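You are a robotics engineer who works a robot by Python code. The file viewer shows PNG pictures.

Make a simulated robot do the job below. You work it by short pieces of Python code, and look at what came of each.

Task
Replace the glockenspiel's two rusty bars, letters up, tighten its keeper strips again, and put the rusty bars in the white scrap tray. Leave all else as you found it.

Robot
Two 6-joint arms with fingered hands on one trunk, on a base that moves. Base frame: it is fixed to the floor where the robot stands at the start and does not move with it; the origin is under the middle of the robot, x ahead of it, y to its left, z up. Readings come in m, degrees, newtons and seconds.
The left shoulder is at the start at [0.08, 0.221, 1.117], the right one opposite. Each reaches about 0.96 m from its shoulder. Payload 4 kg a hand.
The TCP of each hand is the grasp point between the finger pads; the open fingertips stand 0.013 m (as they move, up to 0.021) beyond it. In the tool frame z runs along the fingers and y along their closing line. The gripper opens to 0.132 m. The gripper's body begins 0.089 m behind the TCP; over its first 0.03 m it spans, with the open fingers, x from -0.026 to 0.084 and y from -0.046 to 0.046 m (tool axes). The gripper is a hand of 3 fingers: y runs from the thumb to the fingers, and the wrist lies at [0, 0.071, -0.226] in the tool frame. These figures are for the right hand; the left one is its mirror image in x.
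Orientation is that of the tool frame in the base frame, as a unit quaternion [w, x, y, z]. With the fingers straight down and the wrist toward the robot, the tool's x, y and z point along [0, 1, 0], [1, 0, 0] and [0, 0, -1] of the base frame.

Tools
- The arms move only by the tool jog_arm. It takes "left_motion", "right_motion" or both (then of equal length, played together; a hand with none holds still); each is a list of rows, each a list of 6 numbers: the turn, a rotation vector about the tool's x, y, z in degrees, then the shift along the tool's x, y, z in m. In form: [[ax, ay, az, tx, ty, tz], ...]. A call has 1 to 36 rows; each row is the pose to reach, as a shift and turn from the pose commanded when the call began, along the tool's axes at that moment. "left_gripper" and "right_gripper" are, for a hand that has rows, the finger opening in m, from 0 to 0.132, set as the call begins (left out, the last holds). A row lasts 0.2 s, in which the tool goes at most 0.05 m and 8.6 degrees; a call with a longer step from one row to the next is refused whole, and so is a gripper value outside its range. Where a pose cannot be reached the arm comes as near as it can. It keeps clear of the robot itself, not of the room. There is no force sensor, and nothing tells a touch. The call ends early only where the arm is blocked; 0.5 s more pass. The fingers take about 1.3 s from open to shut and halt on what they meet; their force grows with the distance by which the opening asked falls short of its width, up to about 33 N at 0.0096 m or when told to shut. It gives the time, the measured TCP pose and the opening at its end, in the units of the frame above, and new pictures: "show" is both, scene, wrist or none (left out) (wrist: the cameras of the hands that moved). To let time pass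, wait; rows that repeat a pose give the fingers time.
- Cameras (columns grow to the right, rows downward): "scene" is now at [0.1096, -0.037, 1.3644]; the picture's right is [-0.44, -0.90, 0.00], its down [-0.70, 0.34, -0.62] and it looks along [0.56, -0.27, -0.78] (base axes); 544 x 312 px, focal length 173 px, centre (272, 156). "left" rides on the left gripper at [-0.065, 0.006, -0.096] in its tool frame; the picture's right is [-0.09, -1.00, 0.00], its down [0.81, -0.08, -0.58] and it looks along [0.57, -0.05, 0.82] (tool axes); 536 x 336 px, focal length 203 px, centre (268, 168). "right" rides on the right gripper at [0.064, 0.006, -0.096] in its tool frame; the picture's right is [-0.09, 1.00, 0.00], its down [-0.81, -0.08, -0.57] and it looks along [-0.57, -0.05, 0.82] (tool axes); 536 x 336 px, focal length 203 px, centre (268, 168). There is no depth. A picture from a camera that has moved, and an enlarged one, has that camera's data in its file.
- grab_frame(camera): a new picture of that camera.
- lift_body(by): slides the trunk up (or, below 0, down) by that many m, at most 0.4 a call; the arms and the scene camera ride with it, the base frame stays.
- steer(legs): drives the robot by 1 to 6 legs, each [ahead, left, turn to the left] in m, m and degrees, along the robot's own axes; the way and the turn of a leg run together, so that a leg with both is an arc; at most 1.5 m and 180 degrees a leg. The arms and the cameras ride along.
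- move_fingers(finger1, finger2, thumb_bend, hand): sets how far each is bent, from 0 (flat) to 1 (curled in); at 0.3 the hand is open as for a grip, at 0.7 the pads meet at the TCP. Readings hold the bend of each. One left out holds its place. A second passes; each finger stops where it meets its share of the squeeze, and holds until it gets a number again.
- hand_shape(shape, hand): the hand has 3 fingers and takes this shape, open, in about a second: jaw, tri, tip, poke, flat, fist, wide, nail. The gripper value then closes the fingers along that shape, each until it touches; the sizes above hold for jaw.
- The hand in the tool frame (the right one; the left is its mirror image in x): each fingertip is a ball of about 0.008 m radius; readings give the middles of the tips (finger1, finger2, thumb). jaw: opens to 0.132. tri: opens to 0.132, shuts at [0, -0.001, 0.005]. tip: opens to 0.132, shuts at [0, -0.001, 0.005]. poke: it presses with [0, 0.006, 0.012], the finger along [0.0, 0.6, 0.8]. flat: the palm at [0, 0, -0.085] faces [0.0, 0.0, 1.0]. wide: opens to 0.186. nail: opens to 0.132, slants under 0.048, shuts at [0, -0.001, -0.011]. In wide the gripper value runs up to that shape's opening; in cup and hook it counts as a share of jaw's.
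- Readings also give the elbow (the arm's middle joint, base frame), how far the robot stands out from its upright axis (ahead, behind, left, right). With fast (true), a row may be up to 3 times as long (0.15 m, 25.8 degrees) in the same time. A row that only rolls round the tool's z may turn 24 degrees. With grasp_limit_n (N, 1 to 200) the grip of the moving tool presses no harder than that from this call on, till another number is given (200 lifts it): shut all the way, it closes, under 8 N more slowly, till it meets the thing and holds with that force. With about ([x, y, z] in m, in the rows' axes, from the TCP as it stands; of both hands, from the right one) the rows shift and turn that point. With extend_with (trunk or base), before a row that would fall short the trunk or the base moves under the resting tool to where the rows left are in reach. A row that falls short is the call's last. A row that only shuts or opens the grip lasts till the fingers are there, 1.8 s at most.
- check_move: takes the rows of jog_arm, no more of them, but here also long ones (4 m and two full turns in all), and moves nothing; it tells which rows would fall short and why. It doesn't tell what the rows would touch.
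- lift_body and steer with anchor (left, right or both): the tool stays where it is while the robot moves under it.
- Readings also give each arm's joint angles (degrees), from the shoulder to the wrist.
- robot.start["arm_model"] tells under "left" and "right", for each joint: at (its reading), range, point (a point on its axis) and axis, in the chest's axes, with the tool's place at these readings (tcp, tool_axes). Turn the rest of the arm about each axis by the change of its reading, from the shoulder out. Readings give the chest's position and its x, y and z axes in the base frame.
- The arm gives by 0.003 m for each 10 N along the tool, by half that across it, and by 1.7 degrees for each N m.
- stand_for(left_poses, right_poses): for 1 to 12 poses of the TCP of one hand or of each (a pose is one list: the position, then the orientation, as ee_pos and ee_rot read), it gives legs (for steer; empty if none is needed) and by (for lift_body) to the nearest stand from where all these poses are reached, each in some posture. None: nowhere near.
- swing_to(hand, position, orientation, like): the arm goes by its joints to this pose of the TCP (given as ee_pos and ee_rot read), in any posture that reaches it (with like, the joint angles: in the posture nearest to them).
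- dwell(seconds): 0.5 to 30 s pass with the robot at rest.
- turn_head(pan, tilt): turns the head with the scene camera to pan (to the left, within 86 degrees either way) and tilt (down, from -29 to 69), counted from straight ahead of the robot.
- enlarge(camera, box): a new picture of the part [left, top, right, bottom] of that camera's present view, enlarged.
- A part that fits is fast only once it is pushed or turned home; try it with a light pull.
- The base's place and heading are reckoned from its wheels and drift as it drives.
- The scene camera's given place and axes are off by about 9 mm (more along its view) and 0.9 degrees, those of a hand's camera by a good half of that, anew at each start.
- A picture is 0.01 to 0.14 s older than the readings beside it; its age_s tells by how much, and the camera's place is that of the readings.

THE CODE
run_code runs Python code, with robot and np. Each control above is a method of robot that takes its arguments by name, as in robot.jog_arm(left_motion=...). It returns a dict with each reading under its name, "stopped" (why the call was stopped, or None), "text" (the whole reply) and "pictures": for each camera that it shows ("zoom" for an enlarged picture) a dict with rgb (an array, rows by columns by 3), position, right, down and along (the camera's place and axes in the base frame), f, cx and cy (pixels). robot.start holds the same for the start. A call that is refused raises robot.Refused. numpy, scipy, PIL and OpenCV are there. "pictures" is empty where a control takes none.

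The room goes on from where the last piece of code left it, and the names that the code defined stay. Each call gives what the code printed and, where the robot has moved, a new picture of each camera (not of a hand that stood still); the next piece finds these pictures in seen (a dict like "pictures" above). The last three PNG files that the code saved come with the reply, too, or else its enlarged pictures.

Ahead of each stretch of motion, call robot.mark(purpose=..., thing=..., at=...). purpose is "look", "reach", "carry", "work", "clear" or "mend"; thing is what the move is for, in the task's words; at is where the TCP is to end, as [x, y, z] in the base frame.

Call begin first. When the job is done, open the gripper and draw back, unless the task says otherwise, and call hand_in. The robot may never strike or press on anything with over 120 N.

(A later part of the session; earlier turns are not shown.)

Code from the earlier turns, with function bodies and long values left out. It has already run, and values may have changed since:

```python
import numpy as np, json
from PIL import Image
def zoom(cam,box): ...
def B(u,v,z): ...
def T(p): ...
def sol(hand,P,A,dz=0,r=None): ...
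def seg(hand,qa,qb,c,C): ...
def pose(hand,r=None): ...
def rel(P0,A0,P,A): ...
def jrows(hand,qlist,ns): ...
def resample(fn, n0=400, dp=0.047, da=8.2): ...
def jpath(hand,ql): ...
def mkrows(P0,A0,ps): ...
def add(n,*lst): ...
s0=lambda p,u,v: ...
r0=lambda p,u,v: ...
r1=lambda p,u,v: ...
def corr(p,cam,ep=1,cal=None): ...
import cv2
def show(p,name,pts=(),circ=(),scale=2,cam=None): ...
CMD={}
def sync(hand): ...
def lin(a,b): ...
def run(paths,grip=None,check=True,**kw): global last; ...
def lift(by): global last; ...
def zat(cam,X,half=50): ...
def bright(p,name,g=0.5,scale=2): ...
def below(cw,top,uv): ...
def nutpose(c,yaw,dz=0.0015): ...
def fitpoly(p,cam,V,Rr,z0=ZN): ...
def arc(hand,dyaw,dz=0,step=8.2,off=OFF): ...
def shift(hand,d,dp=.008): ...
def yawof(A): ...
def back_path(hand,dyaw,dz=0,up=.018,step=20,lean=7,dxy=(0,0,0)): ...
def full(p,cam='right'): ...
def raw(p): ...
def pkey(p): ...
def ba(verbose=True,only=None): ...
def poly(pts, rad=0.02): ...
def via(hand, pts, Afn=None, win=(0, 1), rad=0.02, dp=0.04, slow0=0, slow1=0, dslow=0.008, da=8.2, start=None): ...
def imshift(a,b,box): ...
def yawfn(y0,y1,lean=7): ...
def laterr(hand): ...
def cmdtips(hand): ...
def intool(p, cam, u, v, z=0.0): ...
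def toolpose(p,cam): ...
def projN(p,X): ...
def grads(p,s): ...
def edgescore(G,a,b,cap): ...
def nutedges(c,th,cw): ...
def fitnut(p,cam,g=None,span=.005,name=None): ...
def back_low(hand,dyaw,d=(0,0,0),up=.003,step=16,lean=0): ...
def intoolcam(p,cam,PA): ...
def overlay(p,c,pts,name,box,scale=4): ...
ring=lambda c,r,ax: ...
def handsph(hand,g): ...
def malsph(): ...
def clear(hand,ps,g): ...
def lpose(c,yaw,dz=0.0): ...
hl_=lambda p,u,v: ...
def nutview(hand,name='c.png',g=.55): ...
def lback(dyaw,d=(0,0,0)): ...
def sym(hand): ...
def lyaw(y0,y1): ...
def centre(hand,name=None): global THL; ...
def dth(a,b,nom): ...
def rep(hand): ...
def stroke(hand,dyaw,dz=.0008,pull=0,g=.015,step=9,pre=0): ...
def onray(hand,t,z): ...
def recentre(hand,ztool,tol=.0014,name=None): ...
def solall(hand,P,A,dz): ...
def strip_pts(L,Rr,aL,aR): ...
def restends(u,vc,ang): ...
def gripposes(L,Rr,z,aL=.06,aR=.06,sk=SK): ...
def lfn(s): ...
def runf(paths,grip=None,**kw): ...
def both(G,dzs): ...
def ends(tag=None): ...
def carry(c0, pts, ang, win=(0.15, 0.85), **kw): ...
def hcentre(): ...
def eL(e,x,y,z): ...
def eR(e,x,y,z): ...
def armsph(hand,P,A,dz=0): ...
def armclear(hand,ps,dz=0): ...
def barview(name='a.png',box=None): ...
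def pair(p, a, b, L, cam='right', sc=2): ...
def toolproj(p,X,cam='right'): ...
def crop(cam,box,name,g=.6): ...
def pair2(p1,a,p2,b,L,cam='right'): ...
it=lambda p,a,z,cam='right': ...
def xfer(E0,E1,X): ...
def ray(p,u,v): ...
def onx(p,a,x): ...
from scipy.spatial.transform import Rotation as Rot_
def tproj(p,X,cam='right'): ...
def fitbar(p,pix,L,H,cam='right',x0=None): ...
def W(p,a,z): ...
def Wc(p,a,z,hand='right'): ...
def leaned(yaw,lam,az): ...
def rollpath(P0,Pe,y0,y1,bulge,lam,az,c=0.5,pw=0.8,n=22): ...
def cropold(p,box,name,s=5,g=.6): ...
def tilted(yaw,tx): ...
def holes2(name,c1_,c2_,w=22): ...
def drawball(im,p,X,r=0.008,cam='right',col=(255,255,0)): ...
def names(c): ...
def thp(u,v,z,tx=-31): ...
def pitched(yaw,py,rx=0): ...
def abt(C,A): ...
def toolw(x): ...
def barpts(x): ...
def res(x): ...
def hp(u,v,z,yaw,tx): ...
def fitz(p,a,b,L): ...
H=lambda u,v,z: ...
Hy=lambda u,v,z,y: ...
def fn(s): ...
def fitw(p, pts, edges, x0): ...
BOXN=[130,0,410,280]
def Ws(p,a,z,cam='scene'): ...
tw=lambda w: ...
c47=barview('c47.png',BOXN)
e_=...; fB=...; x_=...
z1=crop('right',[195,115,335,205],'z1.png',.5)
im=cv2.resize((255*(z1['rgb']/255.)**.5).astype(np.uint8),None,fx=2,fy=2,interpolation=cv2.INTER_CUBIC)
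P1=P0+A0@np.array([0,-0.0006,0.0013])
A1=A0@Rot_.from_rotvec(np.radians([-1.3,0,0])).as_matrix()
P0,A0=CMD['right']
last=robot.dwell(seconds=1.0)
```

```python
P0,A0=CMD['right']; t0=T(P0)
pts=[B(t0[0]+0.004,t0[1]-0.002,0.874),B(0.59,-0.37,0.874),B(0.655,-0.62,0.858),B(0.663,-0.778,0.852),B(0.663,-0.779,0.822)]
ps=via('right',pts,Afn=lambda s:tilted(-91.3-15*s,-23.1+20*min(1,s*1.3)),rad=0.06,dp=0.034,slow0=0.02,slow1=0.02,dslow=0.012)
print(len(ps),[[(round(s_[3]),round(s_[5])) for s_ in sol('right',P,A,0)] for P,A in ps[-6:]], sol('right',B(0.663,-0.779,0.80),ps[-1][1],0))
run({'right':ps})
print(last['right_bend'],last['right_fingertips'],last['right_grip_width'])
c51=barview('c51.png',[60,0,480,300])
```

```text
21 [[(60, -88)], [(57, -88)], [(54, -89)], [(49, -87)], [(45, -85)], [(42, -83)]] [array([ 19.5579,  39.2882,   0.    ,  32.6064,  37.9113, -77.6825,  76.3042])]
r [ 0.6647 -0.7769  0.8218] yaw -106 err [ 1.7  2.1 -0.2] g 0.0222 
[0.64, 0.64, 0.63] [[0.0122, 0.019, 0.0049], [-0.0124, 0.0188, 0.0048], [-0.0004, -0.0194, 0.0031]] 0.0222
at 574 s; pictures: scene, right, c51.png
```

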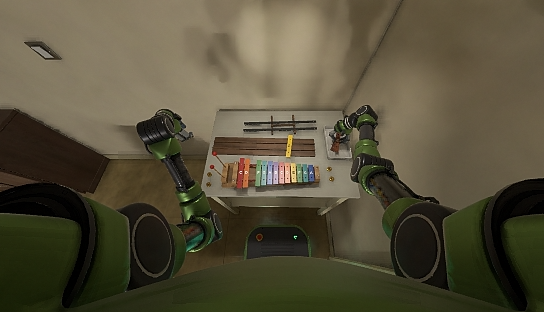

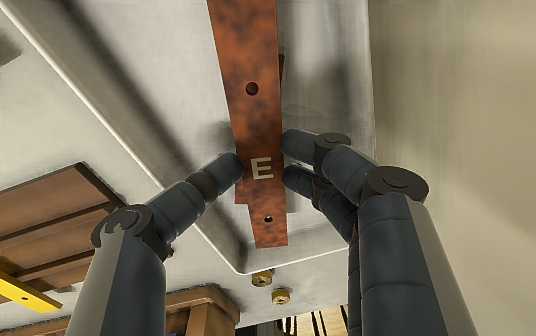

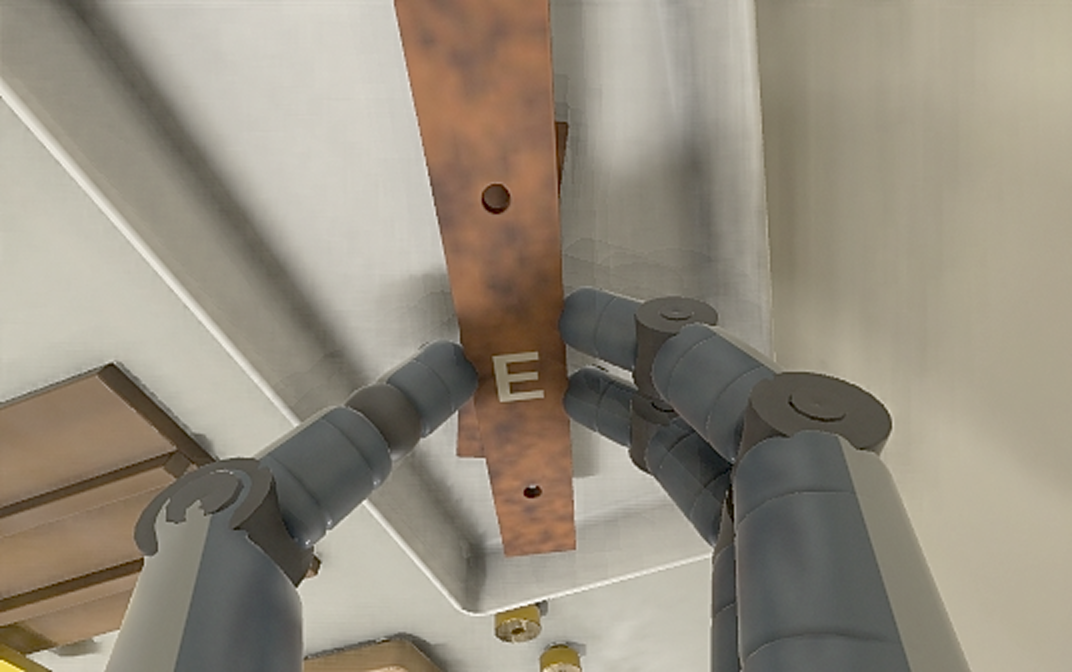

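```python
P0,A0=CMD['right']
print('D corners',Wc(c51,(568,122),0.7885),Wc(c51,(457,457),0.7885),'tray near-left rim',Wc(c51,(466,612),0.813))
dc=(Wc(c51,(568,122),0.7885)+Wc(c51,(457,457),0.7885))/2; print(dc)
P1=B(dc[0],dc[1],0.7985); A1=tilted(-108,-2.5)
assert np.linalg.norm((P1-P0)[:2])<0.012
ps=[]
for s,sz in [(0.6,0.4),(1,0.72),(1,0.92),(1,1)]:
    P=P0+(P1-P0)*s; P[2]=P0[2]+(P1[2]-P0[2])*sz
    ps.append((P,tilted(-106.3-1.7*s,-3.1+0.6*s)))
run({'right':ps})
c52=barview('c52.png',[60,0,480,300])
```

```text
D corners [ 0.7076 -0.8112  0.7885] [ 0.6179 -0.736   0.7885] tray near-left rim [ 0.5581 -0.7123  0.813 ]
[ 0.6627 -0.7736  0.7885]
r [ 0.6651 -0.7719  0.7998] yaw -108 err [2.3 1.7 1.3] g 0.0225
at 575 s; pictures: scene, right, c52.png
```

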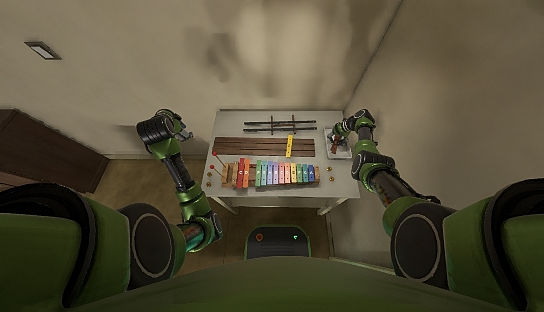

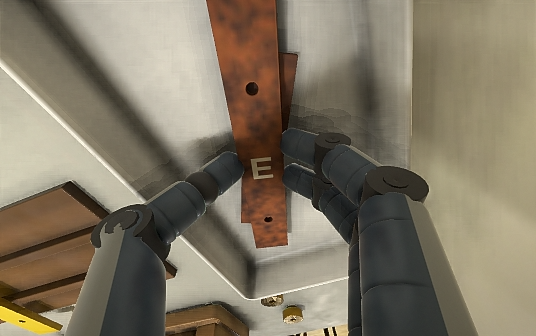

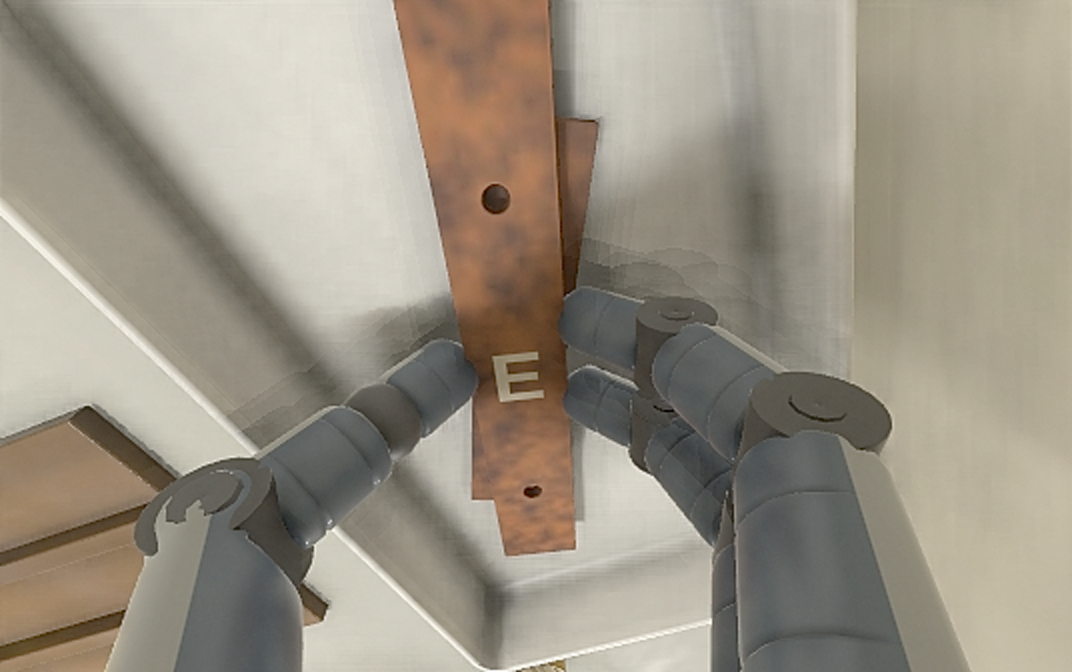

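```python
import inspect
print(T(CMD['right'][0]), yawof(CMD['right'][1]))
print({k:last[k] for k in last if k not in ('text','pictures')})
p=barview('a.png',[0,0,536,336])
```

```text
[ 0.6627 -0.7736  0.7985] -108.0
{'stopped': None, 'time': 575.0, 'left_ee_pos': [0.5567, 0.0669, 1.0835], 'left_ee_rot': [-0.101, 0.891, -0.419, 0.143], 'left_grip_width': 0.0269, 'left_shape': 'jaw', 'left_bend': [0.62, 0.63, 0.62], 'left_fingertips': [[-0.0127, 0.0222, 0.0058], [0.0119, 0.02, 0.0048], [0.0, -0.0226, 0.0042]], 'left_joint angles': [22.7, 5.3, 0.0, 128.3, 0.5, -75.2, -168.8], 'left_elbow': [0.1952, -0.1407, 1.0685], 'right_ee_pos': [0.789, -0.6447, 0.7998], 'right_ee_rot': [0.023, 0.997, -0.067, -0.001], 'right_grip_width': 0.0225, 'right_shape': 'jaw', 'right_bend': [0.64, 0.64, 0.63], 'right_fingertips': [[0.0122, 0.019, 0.0049], [-0.0124, 0.0188, 0.0048], [-0.0004, -0.0194, 0.0031]], 'right_joint angles': [19.1, 36.9, 0.0, 37.2, 38.4, -78.1, 78.9], 'right_elbow': [0.4624, -0.652, 1.162], "right joints allow a turn about the tool's z of": [80.0, -10.0], 'trunk travel left (down, up)': [-0.689, 0.151], 'robot x, y, heading': [0.0946, -0.4102, 10.0], 'stands out': [0.731, 0.29, 0.469, 0.475], 'chest position': [0.0981, -0.4092, 1.4367], 'chest axes': [[0.9852, 0.1712, -0.0025], [-0.1712, 0.9852, 0.0001], [0.0025, 0.0003, 1.0]], 'head pan, tilt': [-0.1, 62.1]}
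at 575 s; pictures: a.png
```

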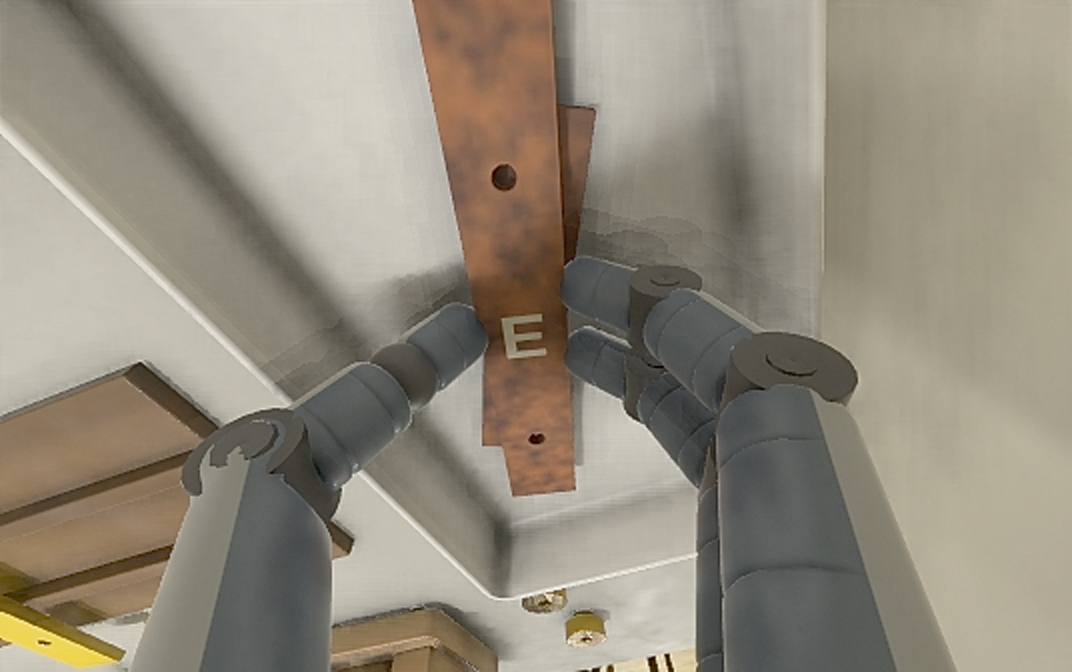

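```python
P0,A0=CMD['right']
robot.mark(purpose='clear',thing='rusty bar in the scrap tray',at=B(0.6627,-0.7736,0.85).tolist())
r=run({'right':[(P0,A0)]},{'right':0.031})
print(last['right_fingertips'])
robot.mark(purpose='reach',thing='new E bar on the rack',at=B(0.623,-0.4935,0.84).tolist())
ps=via('right',[B(0.6627,-0.7736,0.865),B(0.623,-0.4935,0.865),B(0.623,-0.4935,0.835)],tilted(-107,-2.5),win=(.2,.8),rad=.03,slow0=.008,slow1=.005,dslow=.012)
print(len(ps))
r=run({'right':ps})
pE=barview('a.png',[0,0,536,336])
ps_=crop('scene',[150,60,450,260],'b.png')
```

```text
r [ 0.6651 -0.772   0.7994] yaw -108 err [2.4 1.6 0.9] g 0.0307 
[[0.0124, 0.0228, 0.0052], [-0.0121, 0.024, 0.005], [0.0001, -0.0233, 0.0039]]
11
r [ 0.6251 -0.4931  0.8348] yaw -107 err [ 2.1  0.4 -0.2] g 0.0307
at 580 s; pictures: scene, right, a.png, b.png
```

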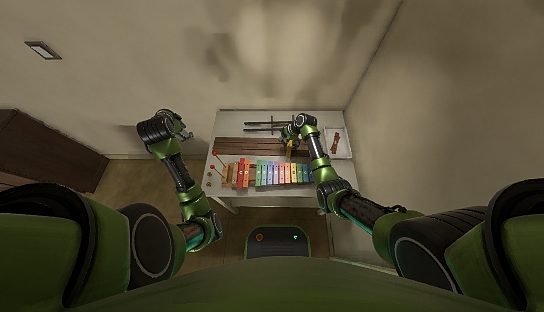

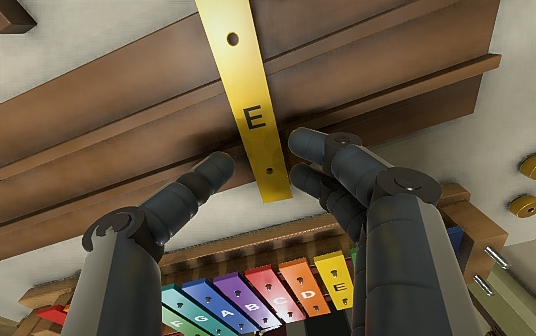

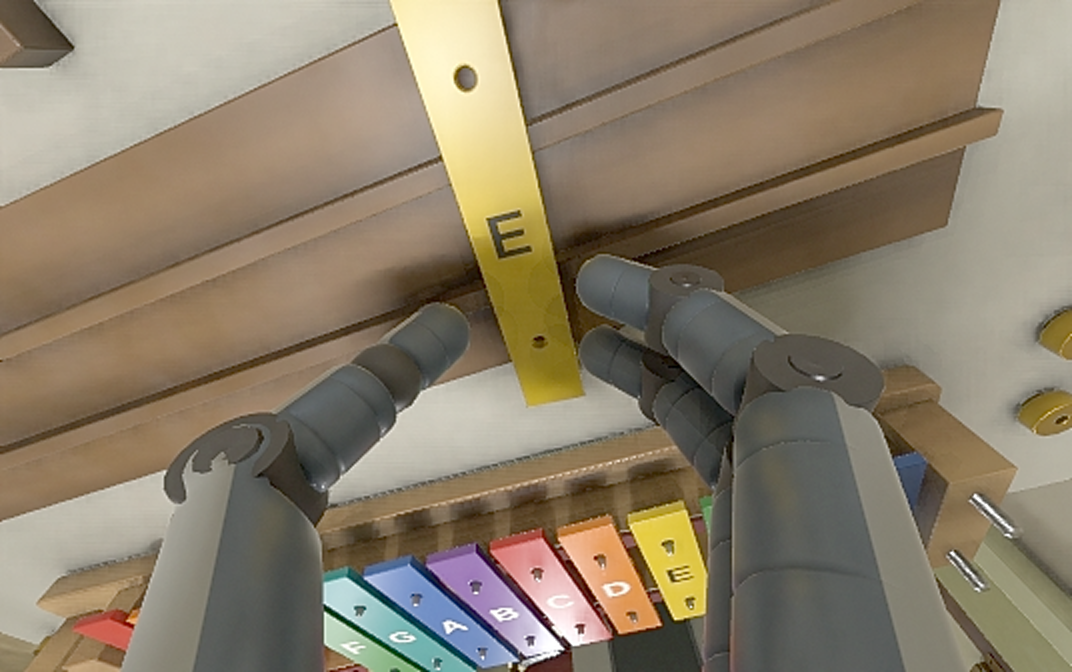

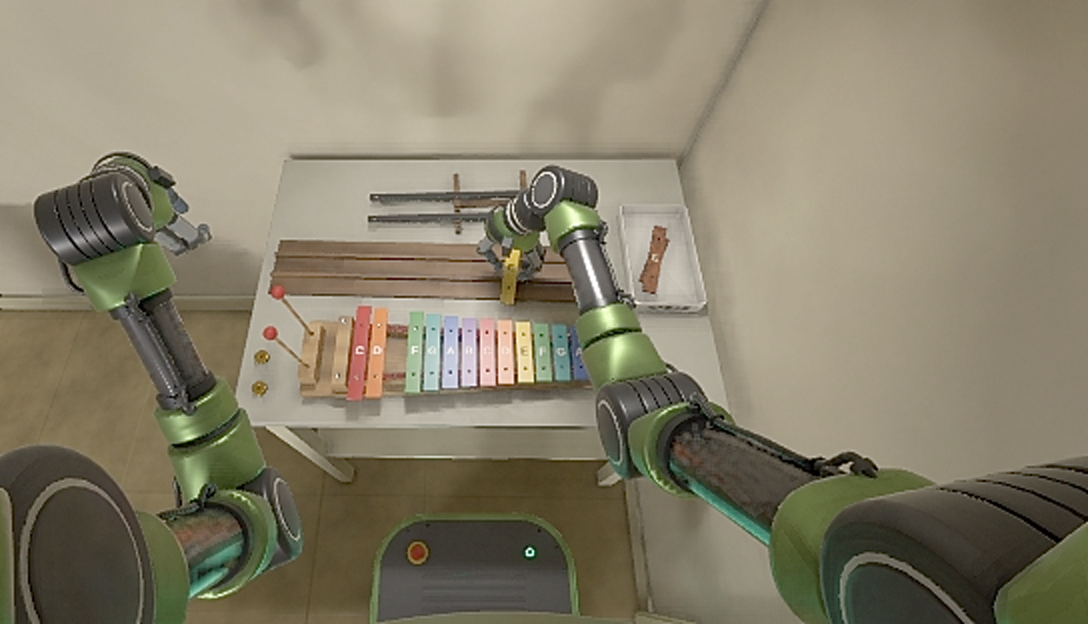

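```python
z=fitz(pE,(465,77),(539,342),0.0866) if False else None
for zz in (0.800,0.802,0.804):
    h1=Wc(pE,(465,77),zz); h2=Wc(pE,(539,342),zz); print(zz,h1,h2,np.linalg.norm(h1-h2),np.degrees(np.arctan2(*(h1-h2)[1::-1])))
print('corners',Wc(pE,(527,406),.802),Wc(pE,(584,395),.802))
pZ=barview('a.png',[170,60,370,220])
print(pZ['rgb'].shape)
```

```text
0.8 [ 0.6846 -0.503   0.8   ] [ 0.5971 -0.489   0.8   ] 0.08865634225254841 -9.084847671019652
0.802 [ 0.6846 -0.5032  0.802 ] [ 0.5984 -0.4895  0.802 ] 0.08727649446095495 -9.084847671019642
0.804 [ 0.6846 -0.5034  0.804 ] [ 0.5997 -0.4899  0.804 ] 0.08589664666936149 -9.084847671019629
corners [ 0.5696 -0.4724  0.802 ] [ 0.5655 -0.4967  0.802 ]
(336, 536, 3)
at 580 s; pictures: a.png
```

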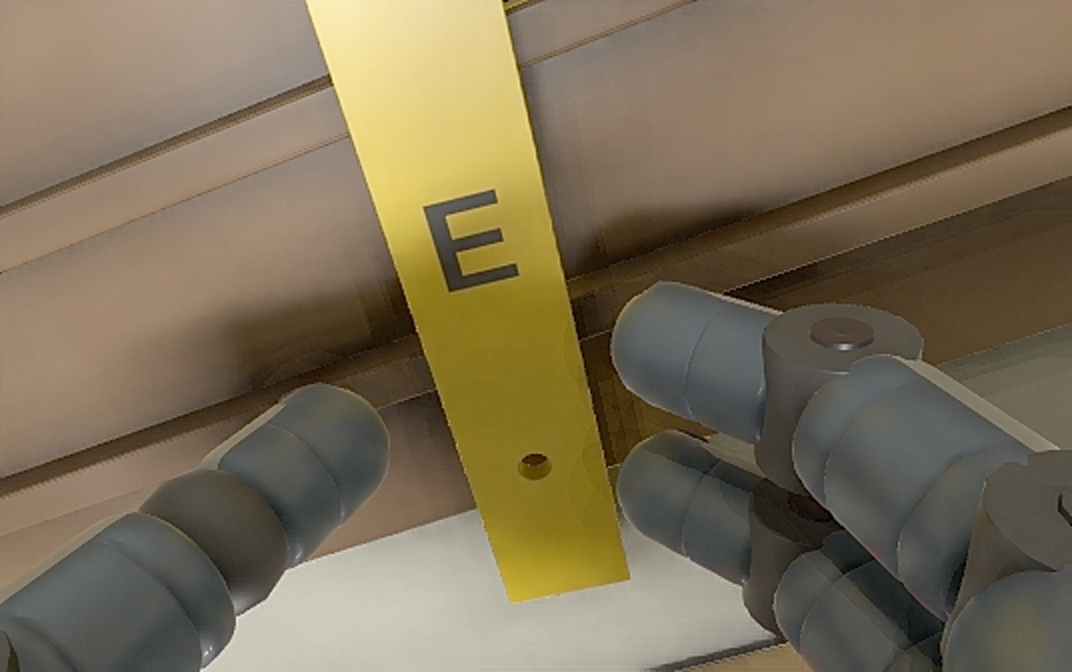

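```python
pR=zoom('right',[265,100,365,160]); bright(pR,'a.png',.45)
pL=zoom('right',[170,125,270,185]); bright(pL,'b.png',.45)
```

```text
at 580 s; pictures: a.png, b.png
```

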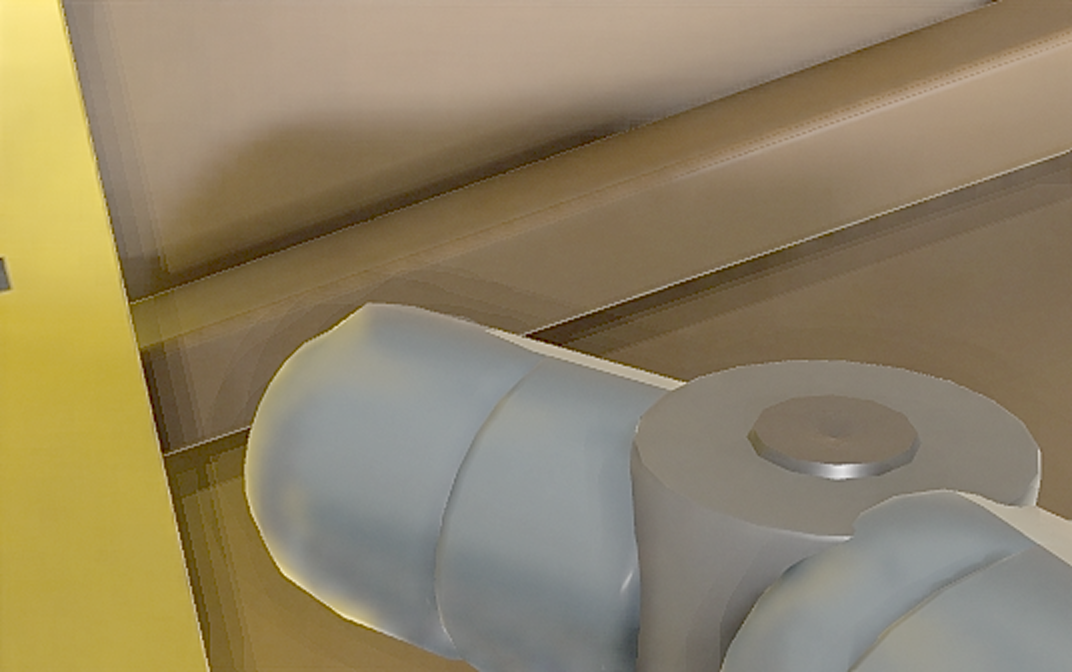

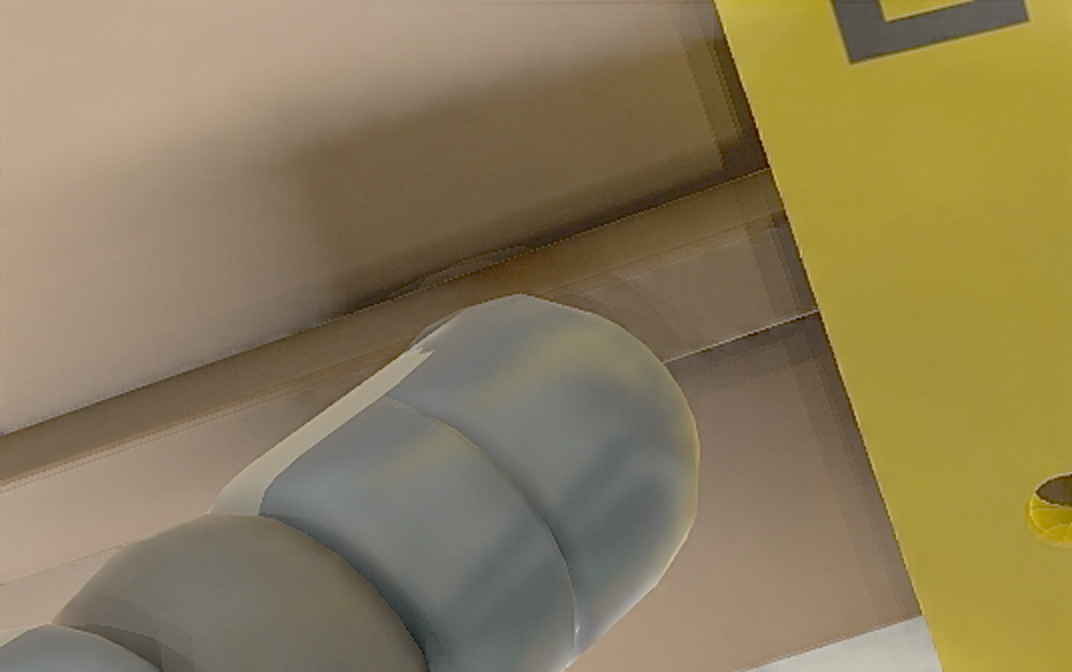

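```python
zt=0.7975
for nm,p,a in (('far',pR,(141,350)),('far',pR,(1070,38)),('near',pR,(165,455)),('near',pR,(1070,151)),('far',pL,(783,213)),('far',pL,(2,492)),('near',pL,(818,312)),('near',pL,(2,585))):
    print(nm,Wc(p,a,zt))
print('foot',Wc(pR,(130,303),0.7875),Wc(pR,(995,2),0.7875),Wc(pL,(768,170),0.7875))
print(last['right_fingertips'])
```

```text
far [ 0.6241 -0.5067  0.7975]
far [ 0.6209 -0.5661  0.7975]
near [ 0.6163 -0.5055  0.7975]
near [ 0.6136 -0.5652  0.7975]
far [ 0.6252 -0.4801  0.7975]
far [ 0.6272 -0.4195  0.7975]
near [ 0.6174 -0.479   0.7975]
near [ 0.6204 -0.4144  0.7975]
foot [ 0.6231 -0.5064  0.7875] [ 0.6204 -0.5655  0.7875] [ 0.6243 -0.4779  0.7875]
[[0.0124, 0.0228, 0.0052], [-0.0121, 0.024, 0.005], [0.0, -0.0244, 0.004]]
at 580 s; pictures: none, as the robot has not moved
```

```python
rc=np.array([0.6202,-0.506]); rd=np.array([0.6238-0.61725,-0.417+0.5656]); rd/=np.linalg.norm(rd); rn=np.array([rd[1],-rd[0]])
print('rib heading',np.degrees(np.arctan2(rd[1],rd[0])))
bc=np.array([0.6415,-0.4964]); bd=np.array([np.cos(np.radians(-9.08)),np.sin(np.radians(-9.08))]); bn=np.array([bd[1],-bd[0]])
yawG=-109.0
t=(0.0061-(bc+0.001*bn-rc)@rn)/(bd@rn); gE=bc+0.001*bn+t*bd; print(gE,t)
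AG=tilted(yawG,-2.5)
robot.mark(purpose='reach',thing='new E bar on the rack',at=B(gE[0],gE[1],0.8045).tolist())
ps=via('right',[B(gE[0],gE[1],0.822),B(gE[0],gE[1],0.8135)],AG,win=(0,.6),rad=.005,dp=.01)
r=run({'right':ps})
pZ=barview('a.png',[190,90,350,200])
print(last['right_fingertips'])
```

```text
rib heading 87.4761467483119
[ 0.6268 -0.4951] -0.0147388079789523
r [ 0.6298 -0.4954  0.8132] yaw -109 err [ 3.1 -0.3 -0.3] g 0.0307 
[[0.0124, 0.0228, 0.0052], [-0.0121, 0.024, 0.005], [0.0, -0.0244, 0.004]]
at 581 s; pictures: scene, right, a.png
```

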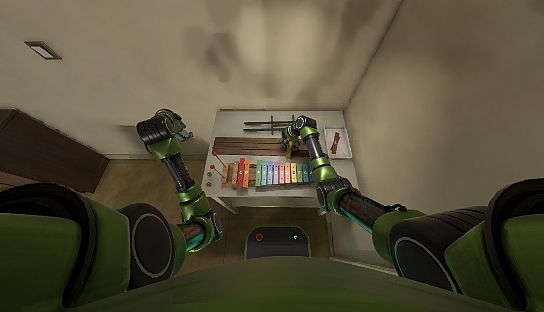

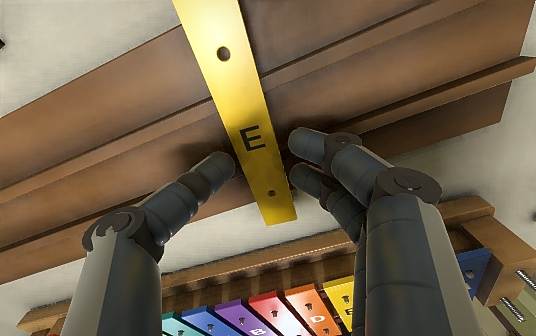

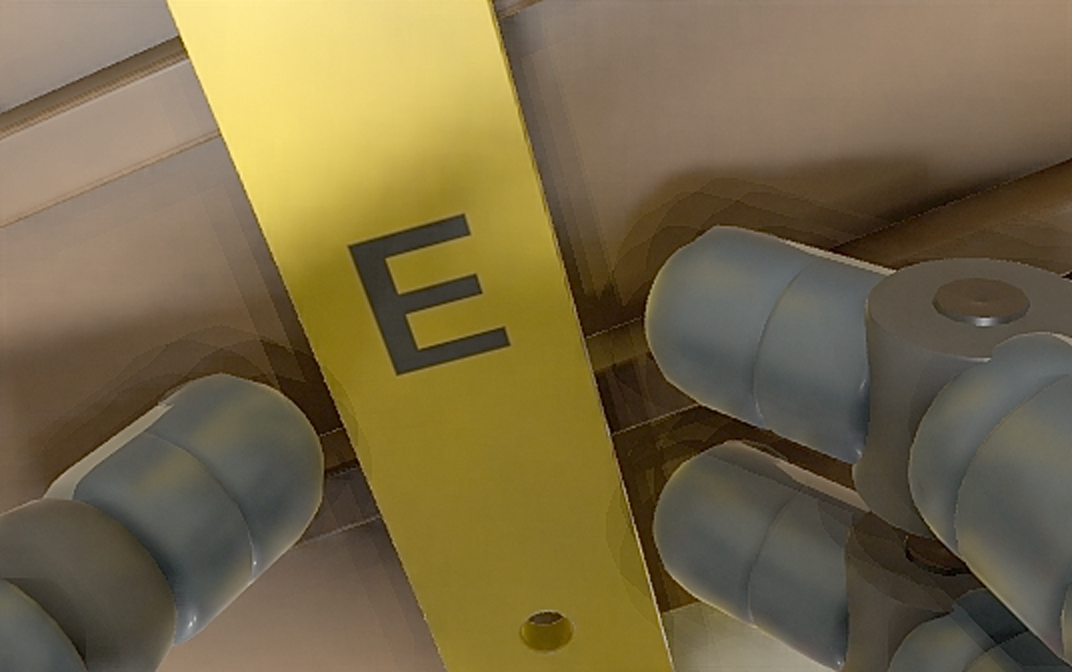

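```python
for a in ((612,434),(700,405),(300,548),(382,518)):
    q=Wc(pZ,a,0.7975); print('rib near edge',q,(q[:2]-rc)@rn)
for a in ((167,0),(445,672),(492,0),(672,672)):
    q=Wc(pZ,a,0.8025); print('bar edge',q,(q[:2]-bc)@bn)
print('hole',Wc(pZ,(546,630),0.8025))
P,A=CMD['right']
for t_ in last['right_fingertips']:
    q=T(P+A@np.array(t_)); print(q,'s',(q[:2]-rc)@rn,'n',(q[:2]-bc)@bn, tproj(pZ,np.array(t_)))
```

```text
rib near edge [ 0.6169 -0.5049  0.7975] -0.003328013586889729
rib near edge [ 0.6162 -0.5144  0.7975] -0.0035769985609590657
rib near edge [ 0.6181 -0.4683  0.7975] -0.003764041809854947
rib near edge [ 0.6178 -0.4782  0.7975] -0.0036405740470423623
bar edge [ 0.6736 -0.4886  0.8025] -0.012745260787893582
bar edge [ 0.5986 -0.4765  0.8025] -0.012899057444092388
bar edge [ 0.6628 -0.5122  0.8025] 0.012243392195974647
bar edge [ 0.587  -0.4998  0.8025] 0.011951342227791501
hole [ 0.5993 -0.4893  0.8025]
[ 0.631  -0.5209  0.8093] s 0.011466206308481558 n 0.025797361177480153 [733.975 316.909]
[ 0.6075 -0.514   0.8096] s -0.012365313271079762 n 0.02274901430538381 [744.7704 537.545 ]
[ 0.6347 -0.4722  0.8084] s 0.012964162792602452 n -0.0228404565723139 [236.125  479.0993]
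at 581 s; pictures: none, as the robot has not moved
```

```python
gE2=gE+0.0004*rn-0.0003*bn
r=run({'right':[(B(gE2[0],gE2[1],0.808),AG),(B(gE2[0],gE2[1],0.8043),AG)]})
print(last['right_fingertips'])
P,A=pose('right')
if abs(P[2]-0.8043)<0.0009:
    r=run({'right':[CMD['right']]},{'right':0.015},grasp_limit_n=14)
    print(last['right_fingertips'])
pZ=barview('a.png',[190,90,350,200])
pF=barview('b.png',[0,0,536,336])
```

```text
r [ 0.6291 -0.494   0.8062] yaw -109 err [1.8 0.7 1.9] g 0.0308 
[[0.0124, 0.0228, 0.0052], [-0.0121, 0.024, 0.005], [0.0, -0.0244, 0.004]]
at 581 s; pictures: scene, right, a.png, b.png
```

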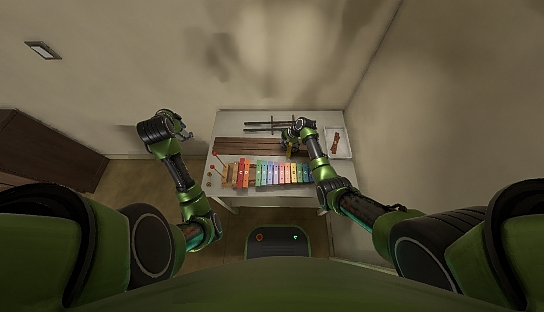

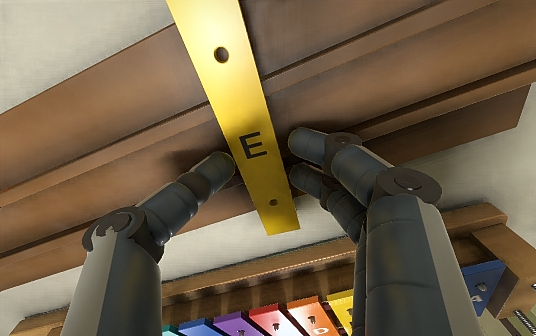

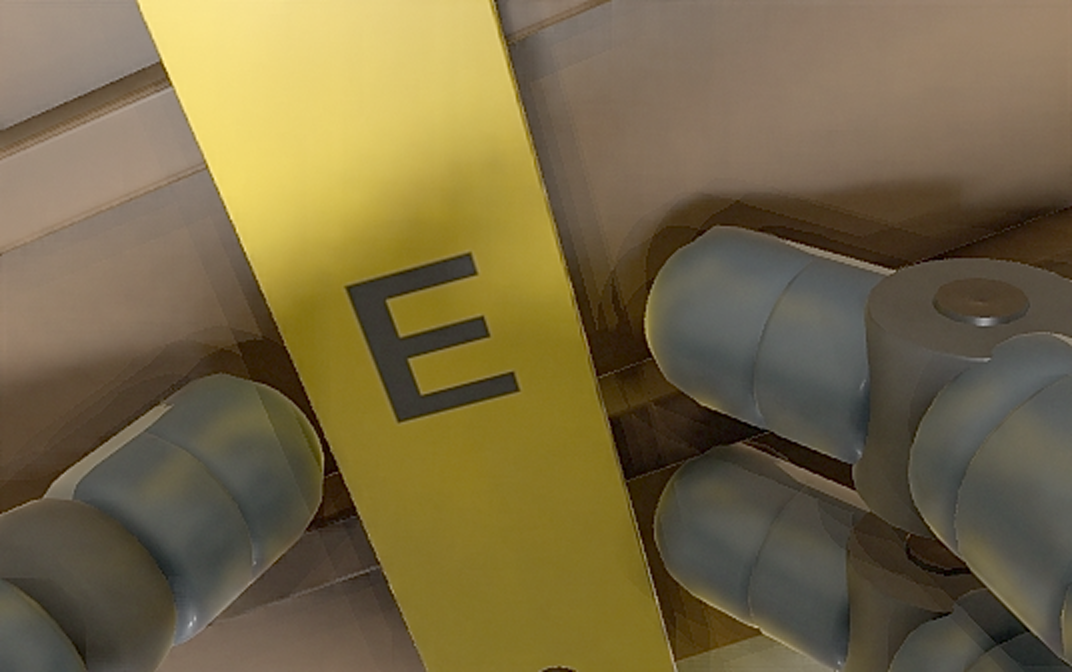

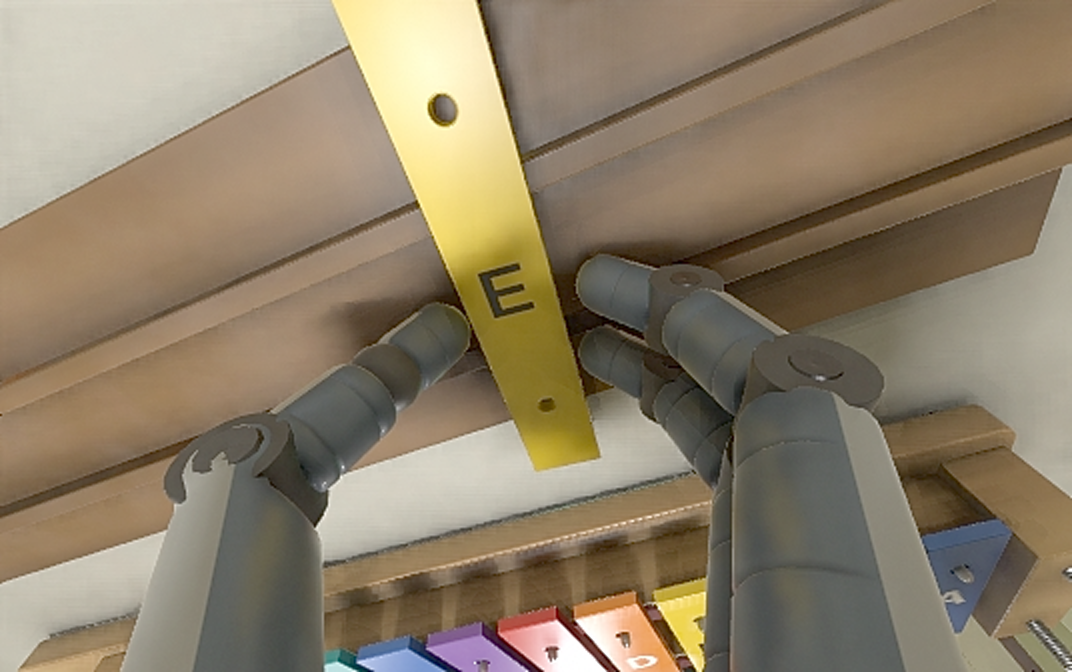

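```python
P,A=pose('right'); Pc,Ac=CMD['right']
print('rot err (tool)',np.degrees(Rot_.from_matrix(Ac.T@A).as_rotvec()))
def Wm(p,a,z,hand='right',PA=None):
    P0,A0=PA or pose(hand); o=P0+A0@it(p,a,0.0,hand); d=A0@(it(p,a,0.1,hand)-it(p,a,0.0,hand)); return T(o+d*(z-o[2])/d[2])
for zz in (0.8015,0.8025,0.8035):
    h1=Wm(pF,(442,109),zz); h2=Wm(pF,(546,404),zz); print(zz,h1,h2,np.linalg.norm(h1-h2), np.linalg.norm(Wm(pF,(534,470),zz)-Wm(pF,(599,458),zz)))
for a in ((627,481),(770,432),(220,618),(380,564)):
    q=Wm(pZ,a,0.7975); print('rib near edge',q,(q[:2]-rc)@rn)
for a in ((138,0),(428,672),(495,0),(676,672)):
    q=Wm(pZ,a,0.8025); print('bar edge',q,(q[:2]-bc)@bn)
for t_ in last['right_fingertips']:
    q=T(P+A@np.array(t_)); print(q,'s',(q[:2]-rc)@rn,'n',(q[:2]-bc)@bn)
pR=zoom('right',[275,135,335,195]); bright(pR,'a.png',.4)
```

```text
rot err (tool) [-0.1541 -0.1322 -0.1703]
0.8015 [ 0.6868 -0.5016  0.8015] [ 0.5994 -0.4879  0.8015] 0.08854708899037943 0.024822694534174444
0.8025 [ 0.6869 -0.5018  0.8025] [ 0.6003 -0.4882  0.8025] 0.0876440722515718 0.024569548903728006
0.8035 [ 0.6869 -0.5019  0.8035] [ 0.6012 -0.4885  0.8035] 0.08674105551276394 0.02431640327328146
rib near edge [ 0.6179 -0.5042  0.7975] -0.002348469742626777
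rib near edge [ 0.6172 -0.5191  0.7975] -0.0023850387929552855
rib near edge [ 0.6204 -0.4585  0.7975] -0.0019338721861384726
rib near edge [ 0.6194 -0.4771  0.7975] -0.002085636172193025
bar edge [ 0.6776 -0.4878  0.8025] -0.014186795927660447
bar edge [ 0.6077 -0.477   0.8025] -0.013846947908879593
bar edge [ 0.6666 -0.5119  0.8025] 0.011294997513191284
bar edge [ 0.5959 -0.5007  0.8025] 0.011417342106999432
[ 0.6334 -0.5198  0.802 ] s 0.01375889112530203 n 0.024416526847228694
[ 0.6098 -0.513   0.8023] s -0.010088314024763661 n 0.021437387837758882
[ 0.6369 -0.4711  0.8011] s 0.015114062148623127 n -0.024207350765088335
at 581 s; pictures: a.png
```

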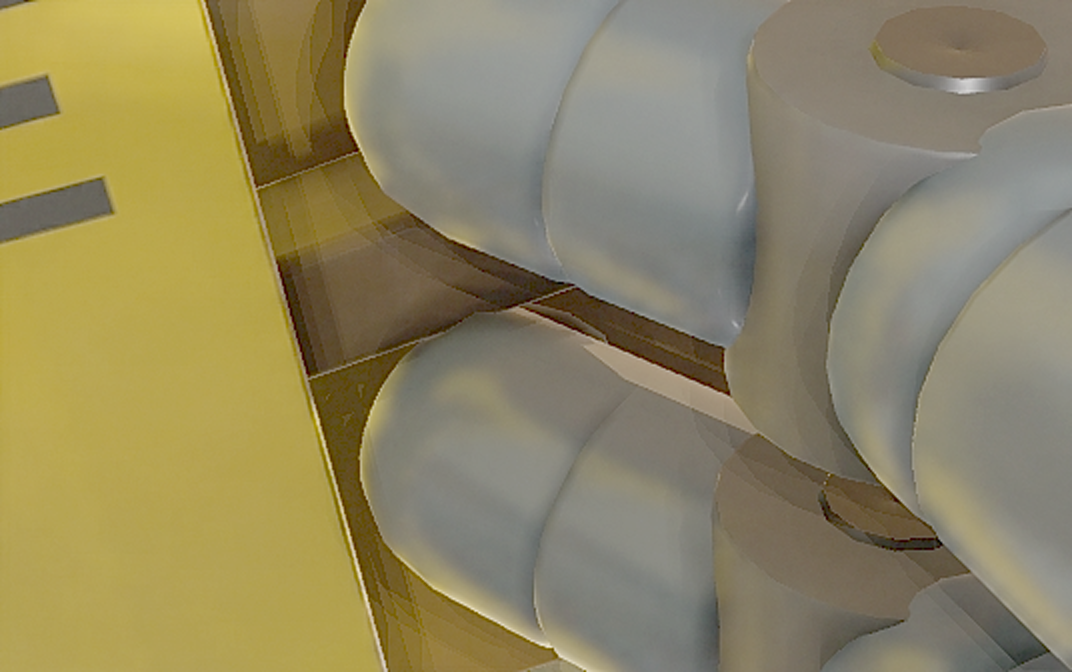

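```python
r=run({'right':[(B(gE2[0]-0.0002,gE2[1],0.8022),AG)]})
print(last['right_fingertips'])
r=run({'right':[CMD['right']]},{'right':0.015},grasp_limit_n=14)
print(last['right_fingertips'])
pZ=barview('a.png',[190,90,350,200])
pF=barview('b.png',[0,0,536,336])
```

```text
r [ 0.6285 -0.4935  0.8032] yaw -109 err [1.5 1.2 1. ] g 0.0308 
[[0.0124, 0.0228, 0.0052], [-0.0121, 0.024, 0.005], [0.0, -0.0244, 0.004]]
r [ 0.627  -0.4941  0.8027] yaw -109 err [-0.   0.7  0.5] g 0.0241 
[[0.0123, 0.0171, 0.0034], [-0.0118, 0.0209, 0.0049], [-0.0002, -0.0184, 0.0028]]
at 583 s; pictures: scene, right, a.png, b.png
```

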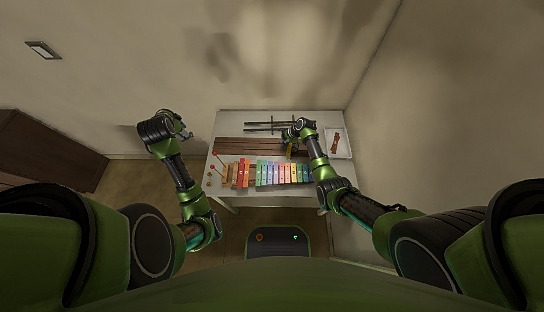

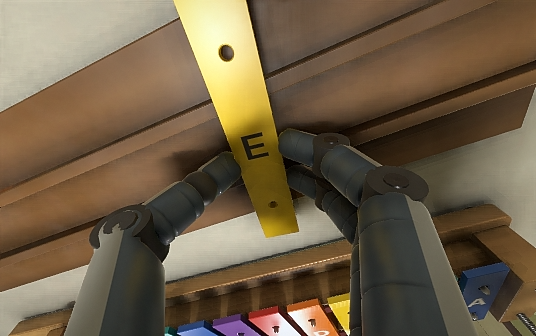

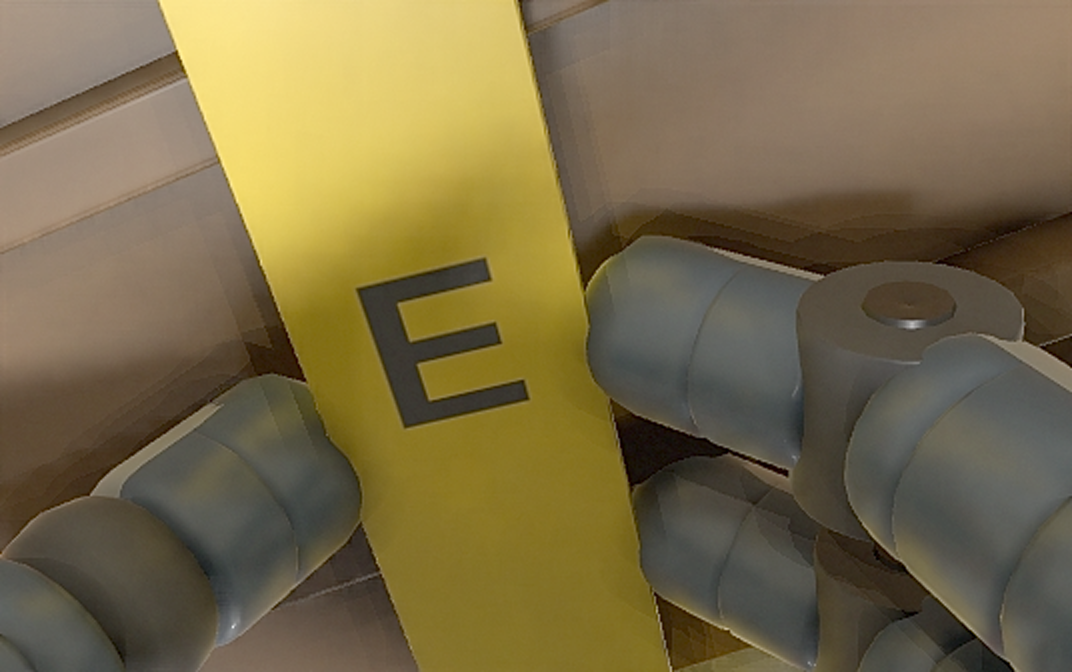

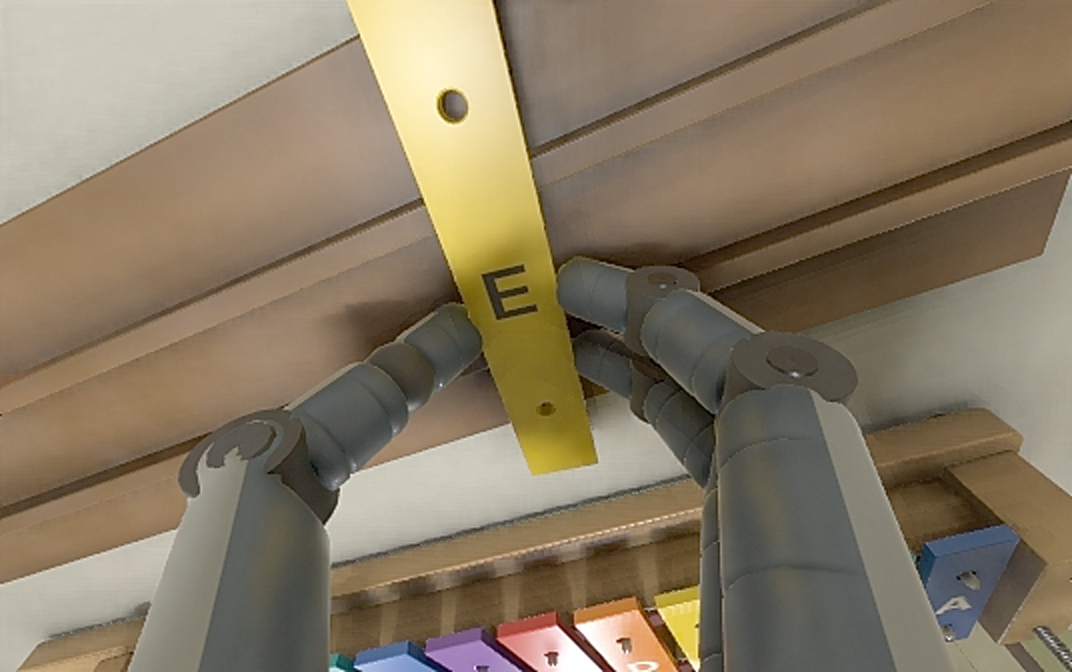

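```python
def barfit(p,hf,hn,cl,cr,el,er,x0=(0.015,0,0,0,0,-8)):
    pts=[((0.0433,0),hf),((-0.0433,0),hn),((-0.0745,-0.01225),cl),((-0.0745,0.01225),cr)]
    x,e,f=fitw(p,[q for q in pts if q[1] is not None],[(-0.01225,el),(0.01225,er)],np.array(x0,float))
    print('bar',np.round(x[:3]*1000,1),np.round(x[3:],1),'err %.1f'%e)
    R_=Rot_.from_rotvec(np.radians(x[3:6])).as_matrix()
    for nm,t_ in zip(('f1','f2','th'),last['right_fingertips']): print(nm,'in bar frame (along, across, below top)',np.round(R_.T@(np.array(t_)-x[:3])*1000,1))
    return x,f
x,f=barfit(pF,(453,105),(546,409),(532,475),(597,463),(348,0),(495,0))
```

```text
bar [15.2 -2.2 -1. ] [ 2.5  1.2 -7.8] err 0.9
f1 in bar frame (along, across, below top) [-5.6 18.9  3.5]
f2 in bar frame (along, across, below top) [-30.   19.4   4.4]
th in bar frame (along, across, below top) [-13.1 -18.    4.3]
at 583 s; pictures: none, as the robot has not moved
```

```python
robot.mark(purpose='carry',thing='new E bar',at=B(0.45,-0.29,0.8465).tolist())
P,A=CMD['right']
r=run({'right':[(P+[0,0,dz],A) for dz in (0.003,0.007,0.013,0.021)]})
print(last['right_fingertips'])
pF=barview('b.png',[0,0,536,336])
```

```text
r [ 0.6288 -0.4951  0.8228] yaw -109 err [ 1.7 -0.3 -0.4] g 0.0226 
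[[0.0116, 0.0173, 0.0049], [-0.0118, 0.0209, 0.0049], [-0.0002, -0.0184, 0.0028]]
at 584 s; pictures: scene, right, b.png
```

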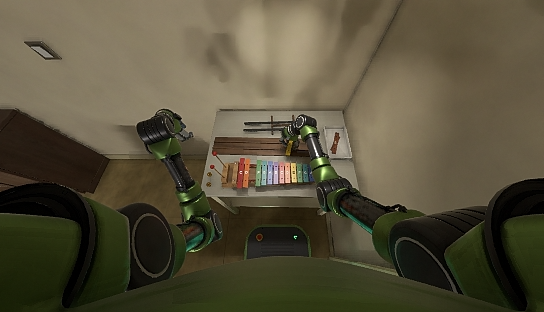

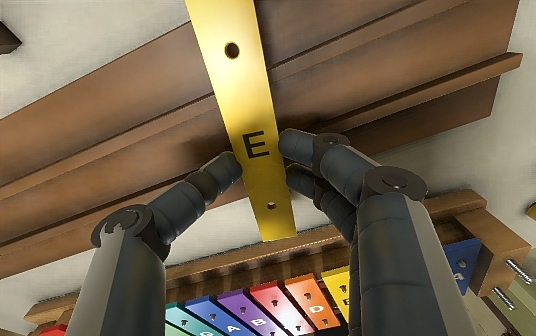

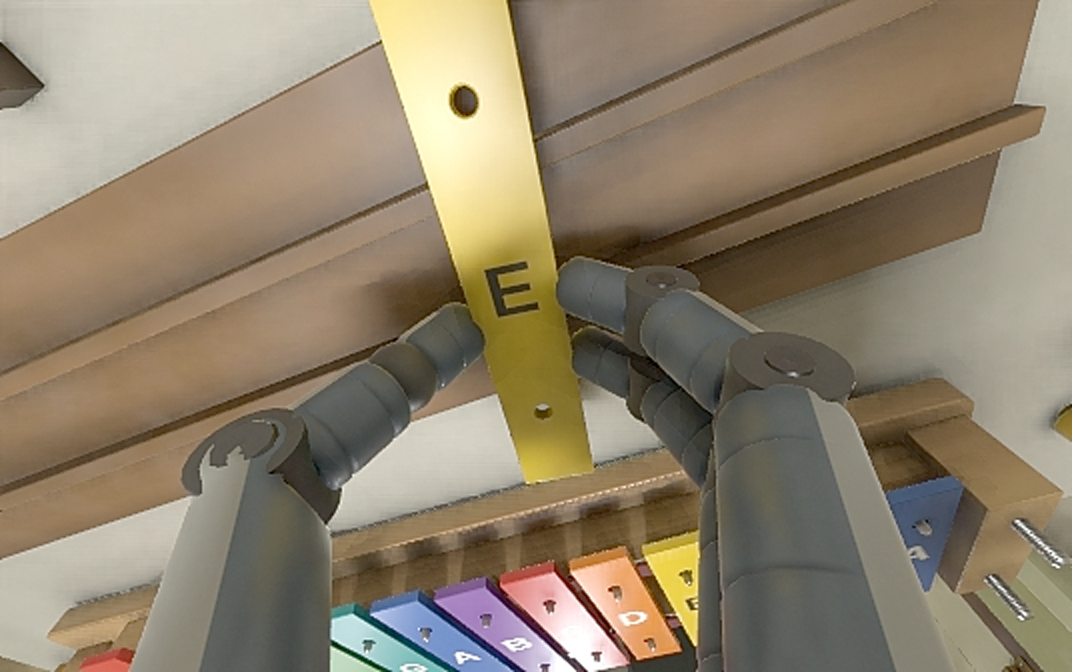

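```python
x,f=barfit(pF,(464,101),(543,411),(527,483),(593,472),(369,0),(509,0))
xE=x
# hand pose that puts the bar level over the slot
pf=np.array([0.507,-0.291]); pn=np.array([0.421,-0.2895])
def handfor(x,pf,pn,ztop,roll=0,pitch=0):
    hd=np.degrees(np.arctan2(*(pf-pn)[::-1])); Ab=pitched(hd-90,pitch,roll)
    R_=Rot_.from_rotvec(np.radians(x[3:6])).as_matrix(); A=Ab@R_.T; c=(pf+pn)/2
    return B(c[0],c[1],ztop)-A@x[:3],A
PS,AS=handfor(xE,pf,pn,0.853); print(T(PS),yawof(AS))
ps=via('right',[CMD['right'][0]+[0,0,0.05],PS+[0,0,0.02],PS],AS,win=(.15,.85),rad=.03,dp=.025,slow0=.003,slow1=.005,dslow=.01)
print(len(ps),[np.round(sol('right',*p)[0],0) for p in ps[::4]+[ps[-1]]])
print(clear('right',ps,0.025).min(), armclear('right',ps,0))
```

```text
bar [15.3 -1.8  0. ] [ 2.8 -2.1 -6. ] err 1.8
f1 in bar frame (along, across, below top) [-5.6 18.8  4.1]
f2 in bar frame (along, across, below top) [-29.2  19.9   4.8]
th in bar frame (along, across, below top) [-13.6 -18.    4.1]
[ 0.4486 -0.2901  0.8525] -97.05515526563252
15 [array([-10.,  21.,   0.,  69.,  34., -73., 114.]), array([-16.,  16.,   0.,  83.,  31., -78., 121.]), array([-27.,  11.,   0.,  89.,  29., -76., 127.]), array([-39.,   9.,   0.,  92.,  25., -73., 134.]), array([-41.,   9.,   0.,  89.,  24., -69., 135.])]
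0.09015780555021206 [0.3577 0.3608 0.3512 0.3316 0.3119 0.2925 0.2737 0.2554 0.2379 0.2211 0.2054 0.1887 0.1712 0.1563 0.1521]
at 584 s; pictures: none, as the robot has not moved
```

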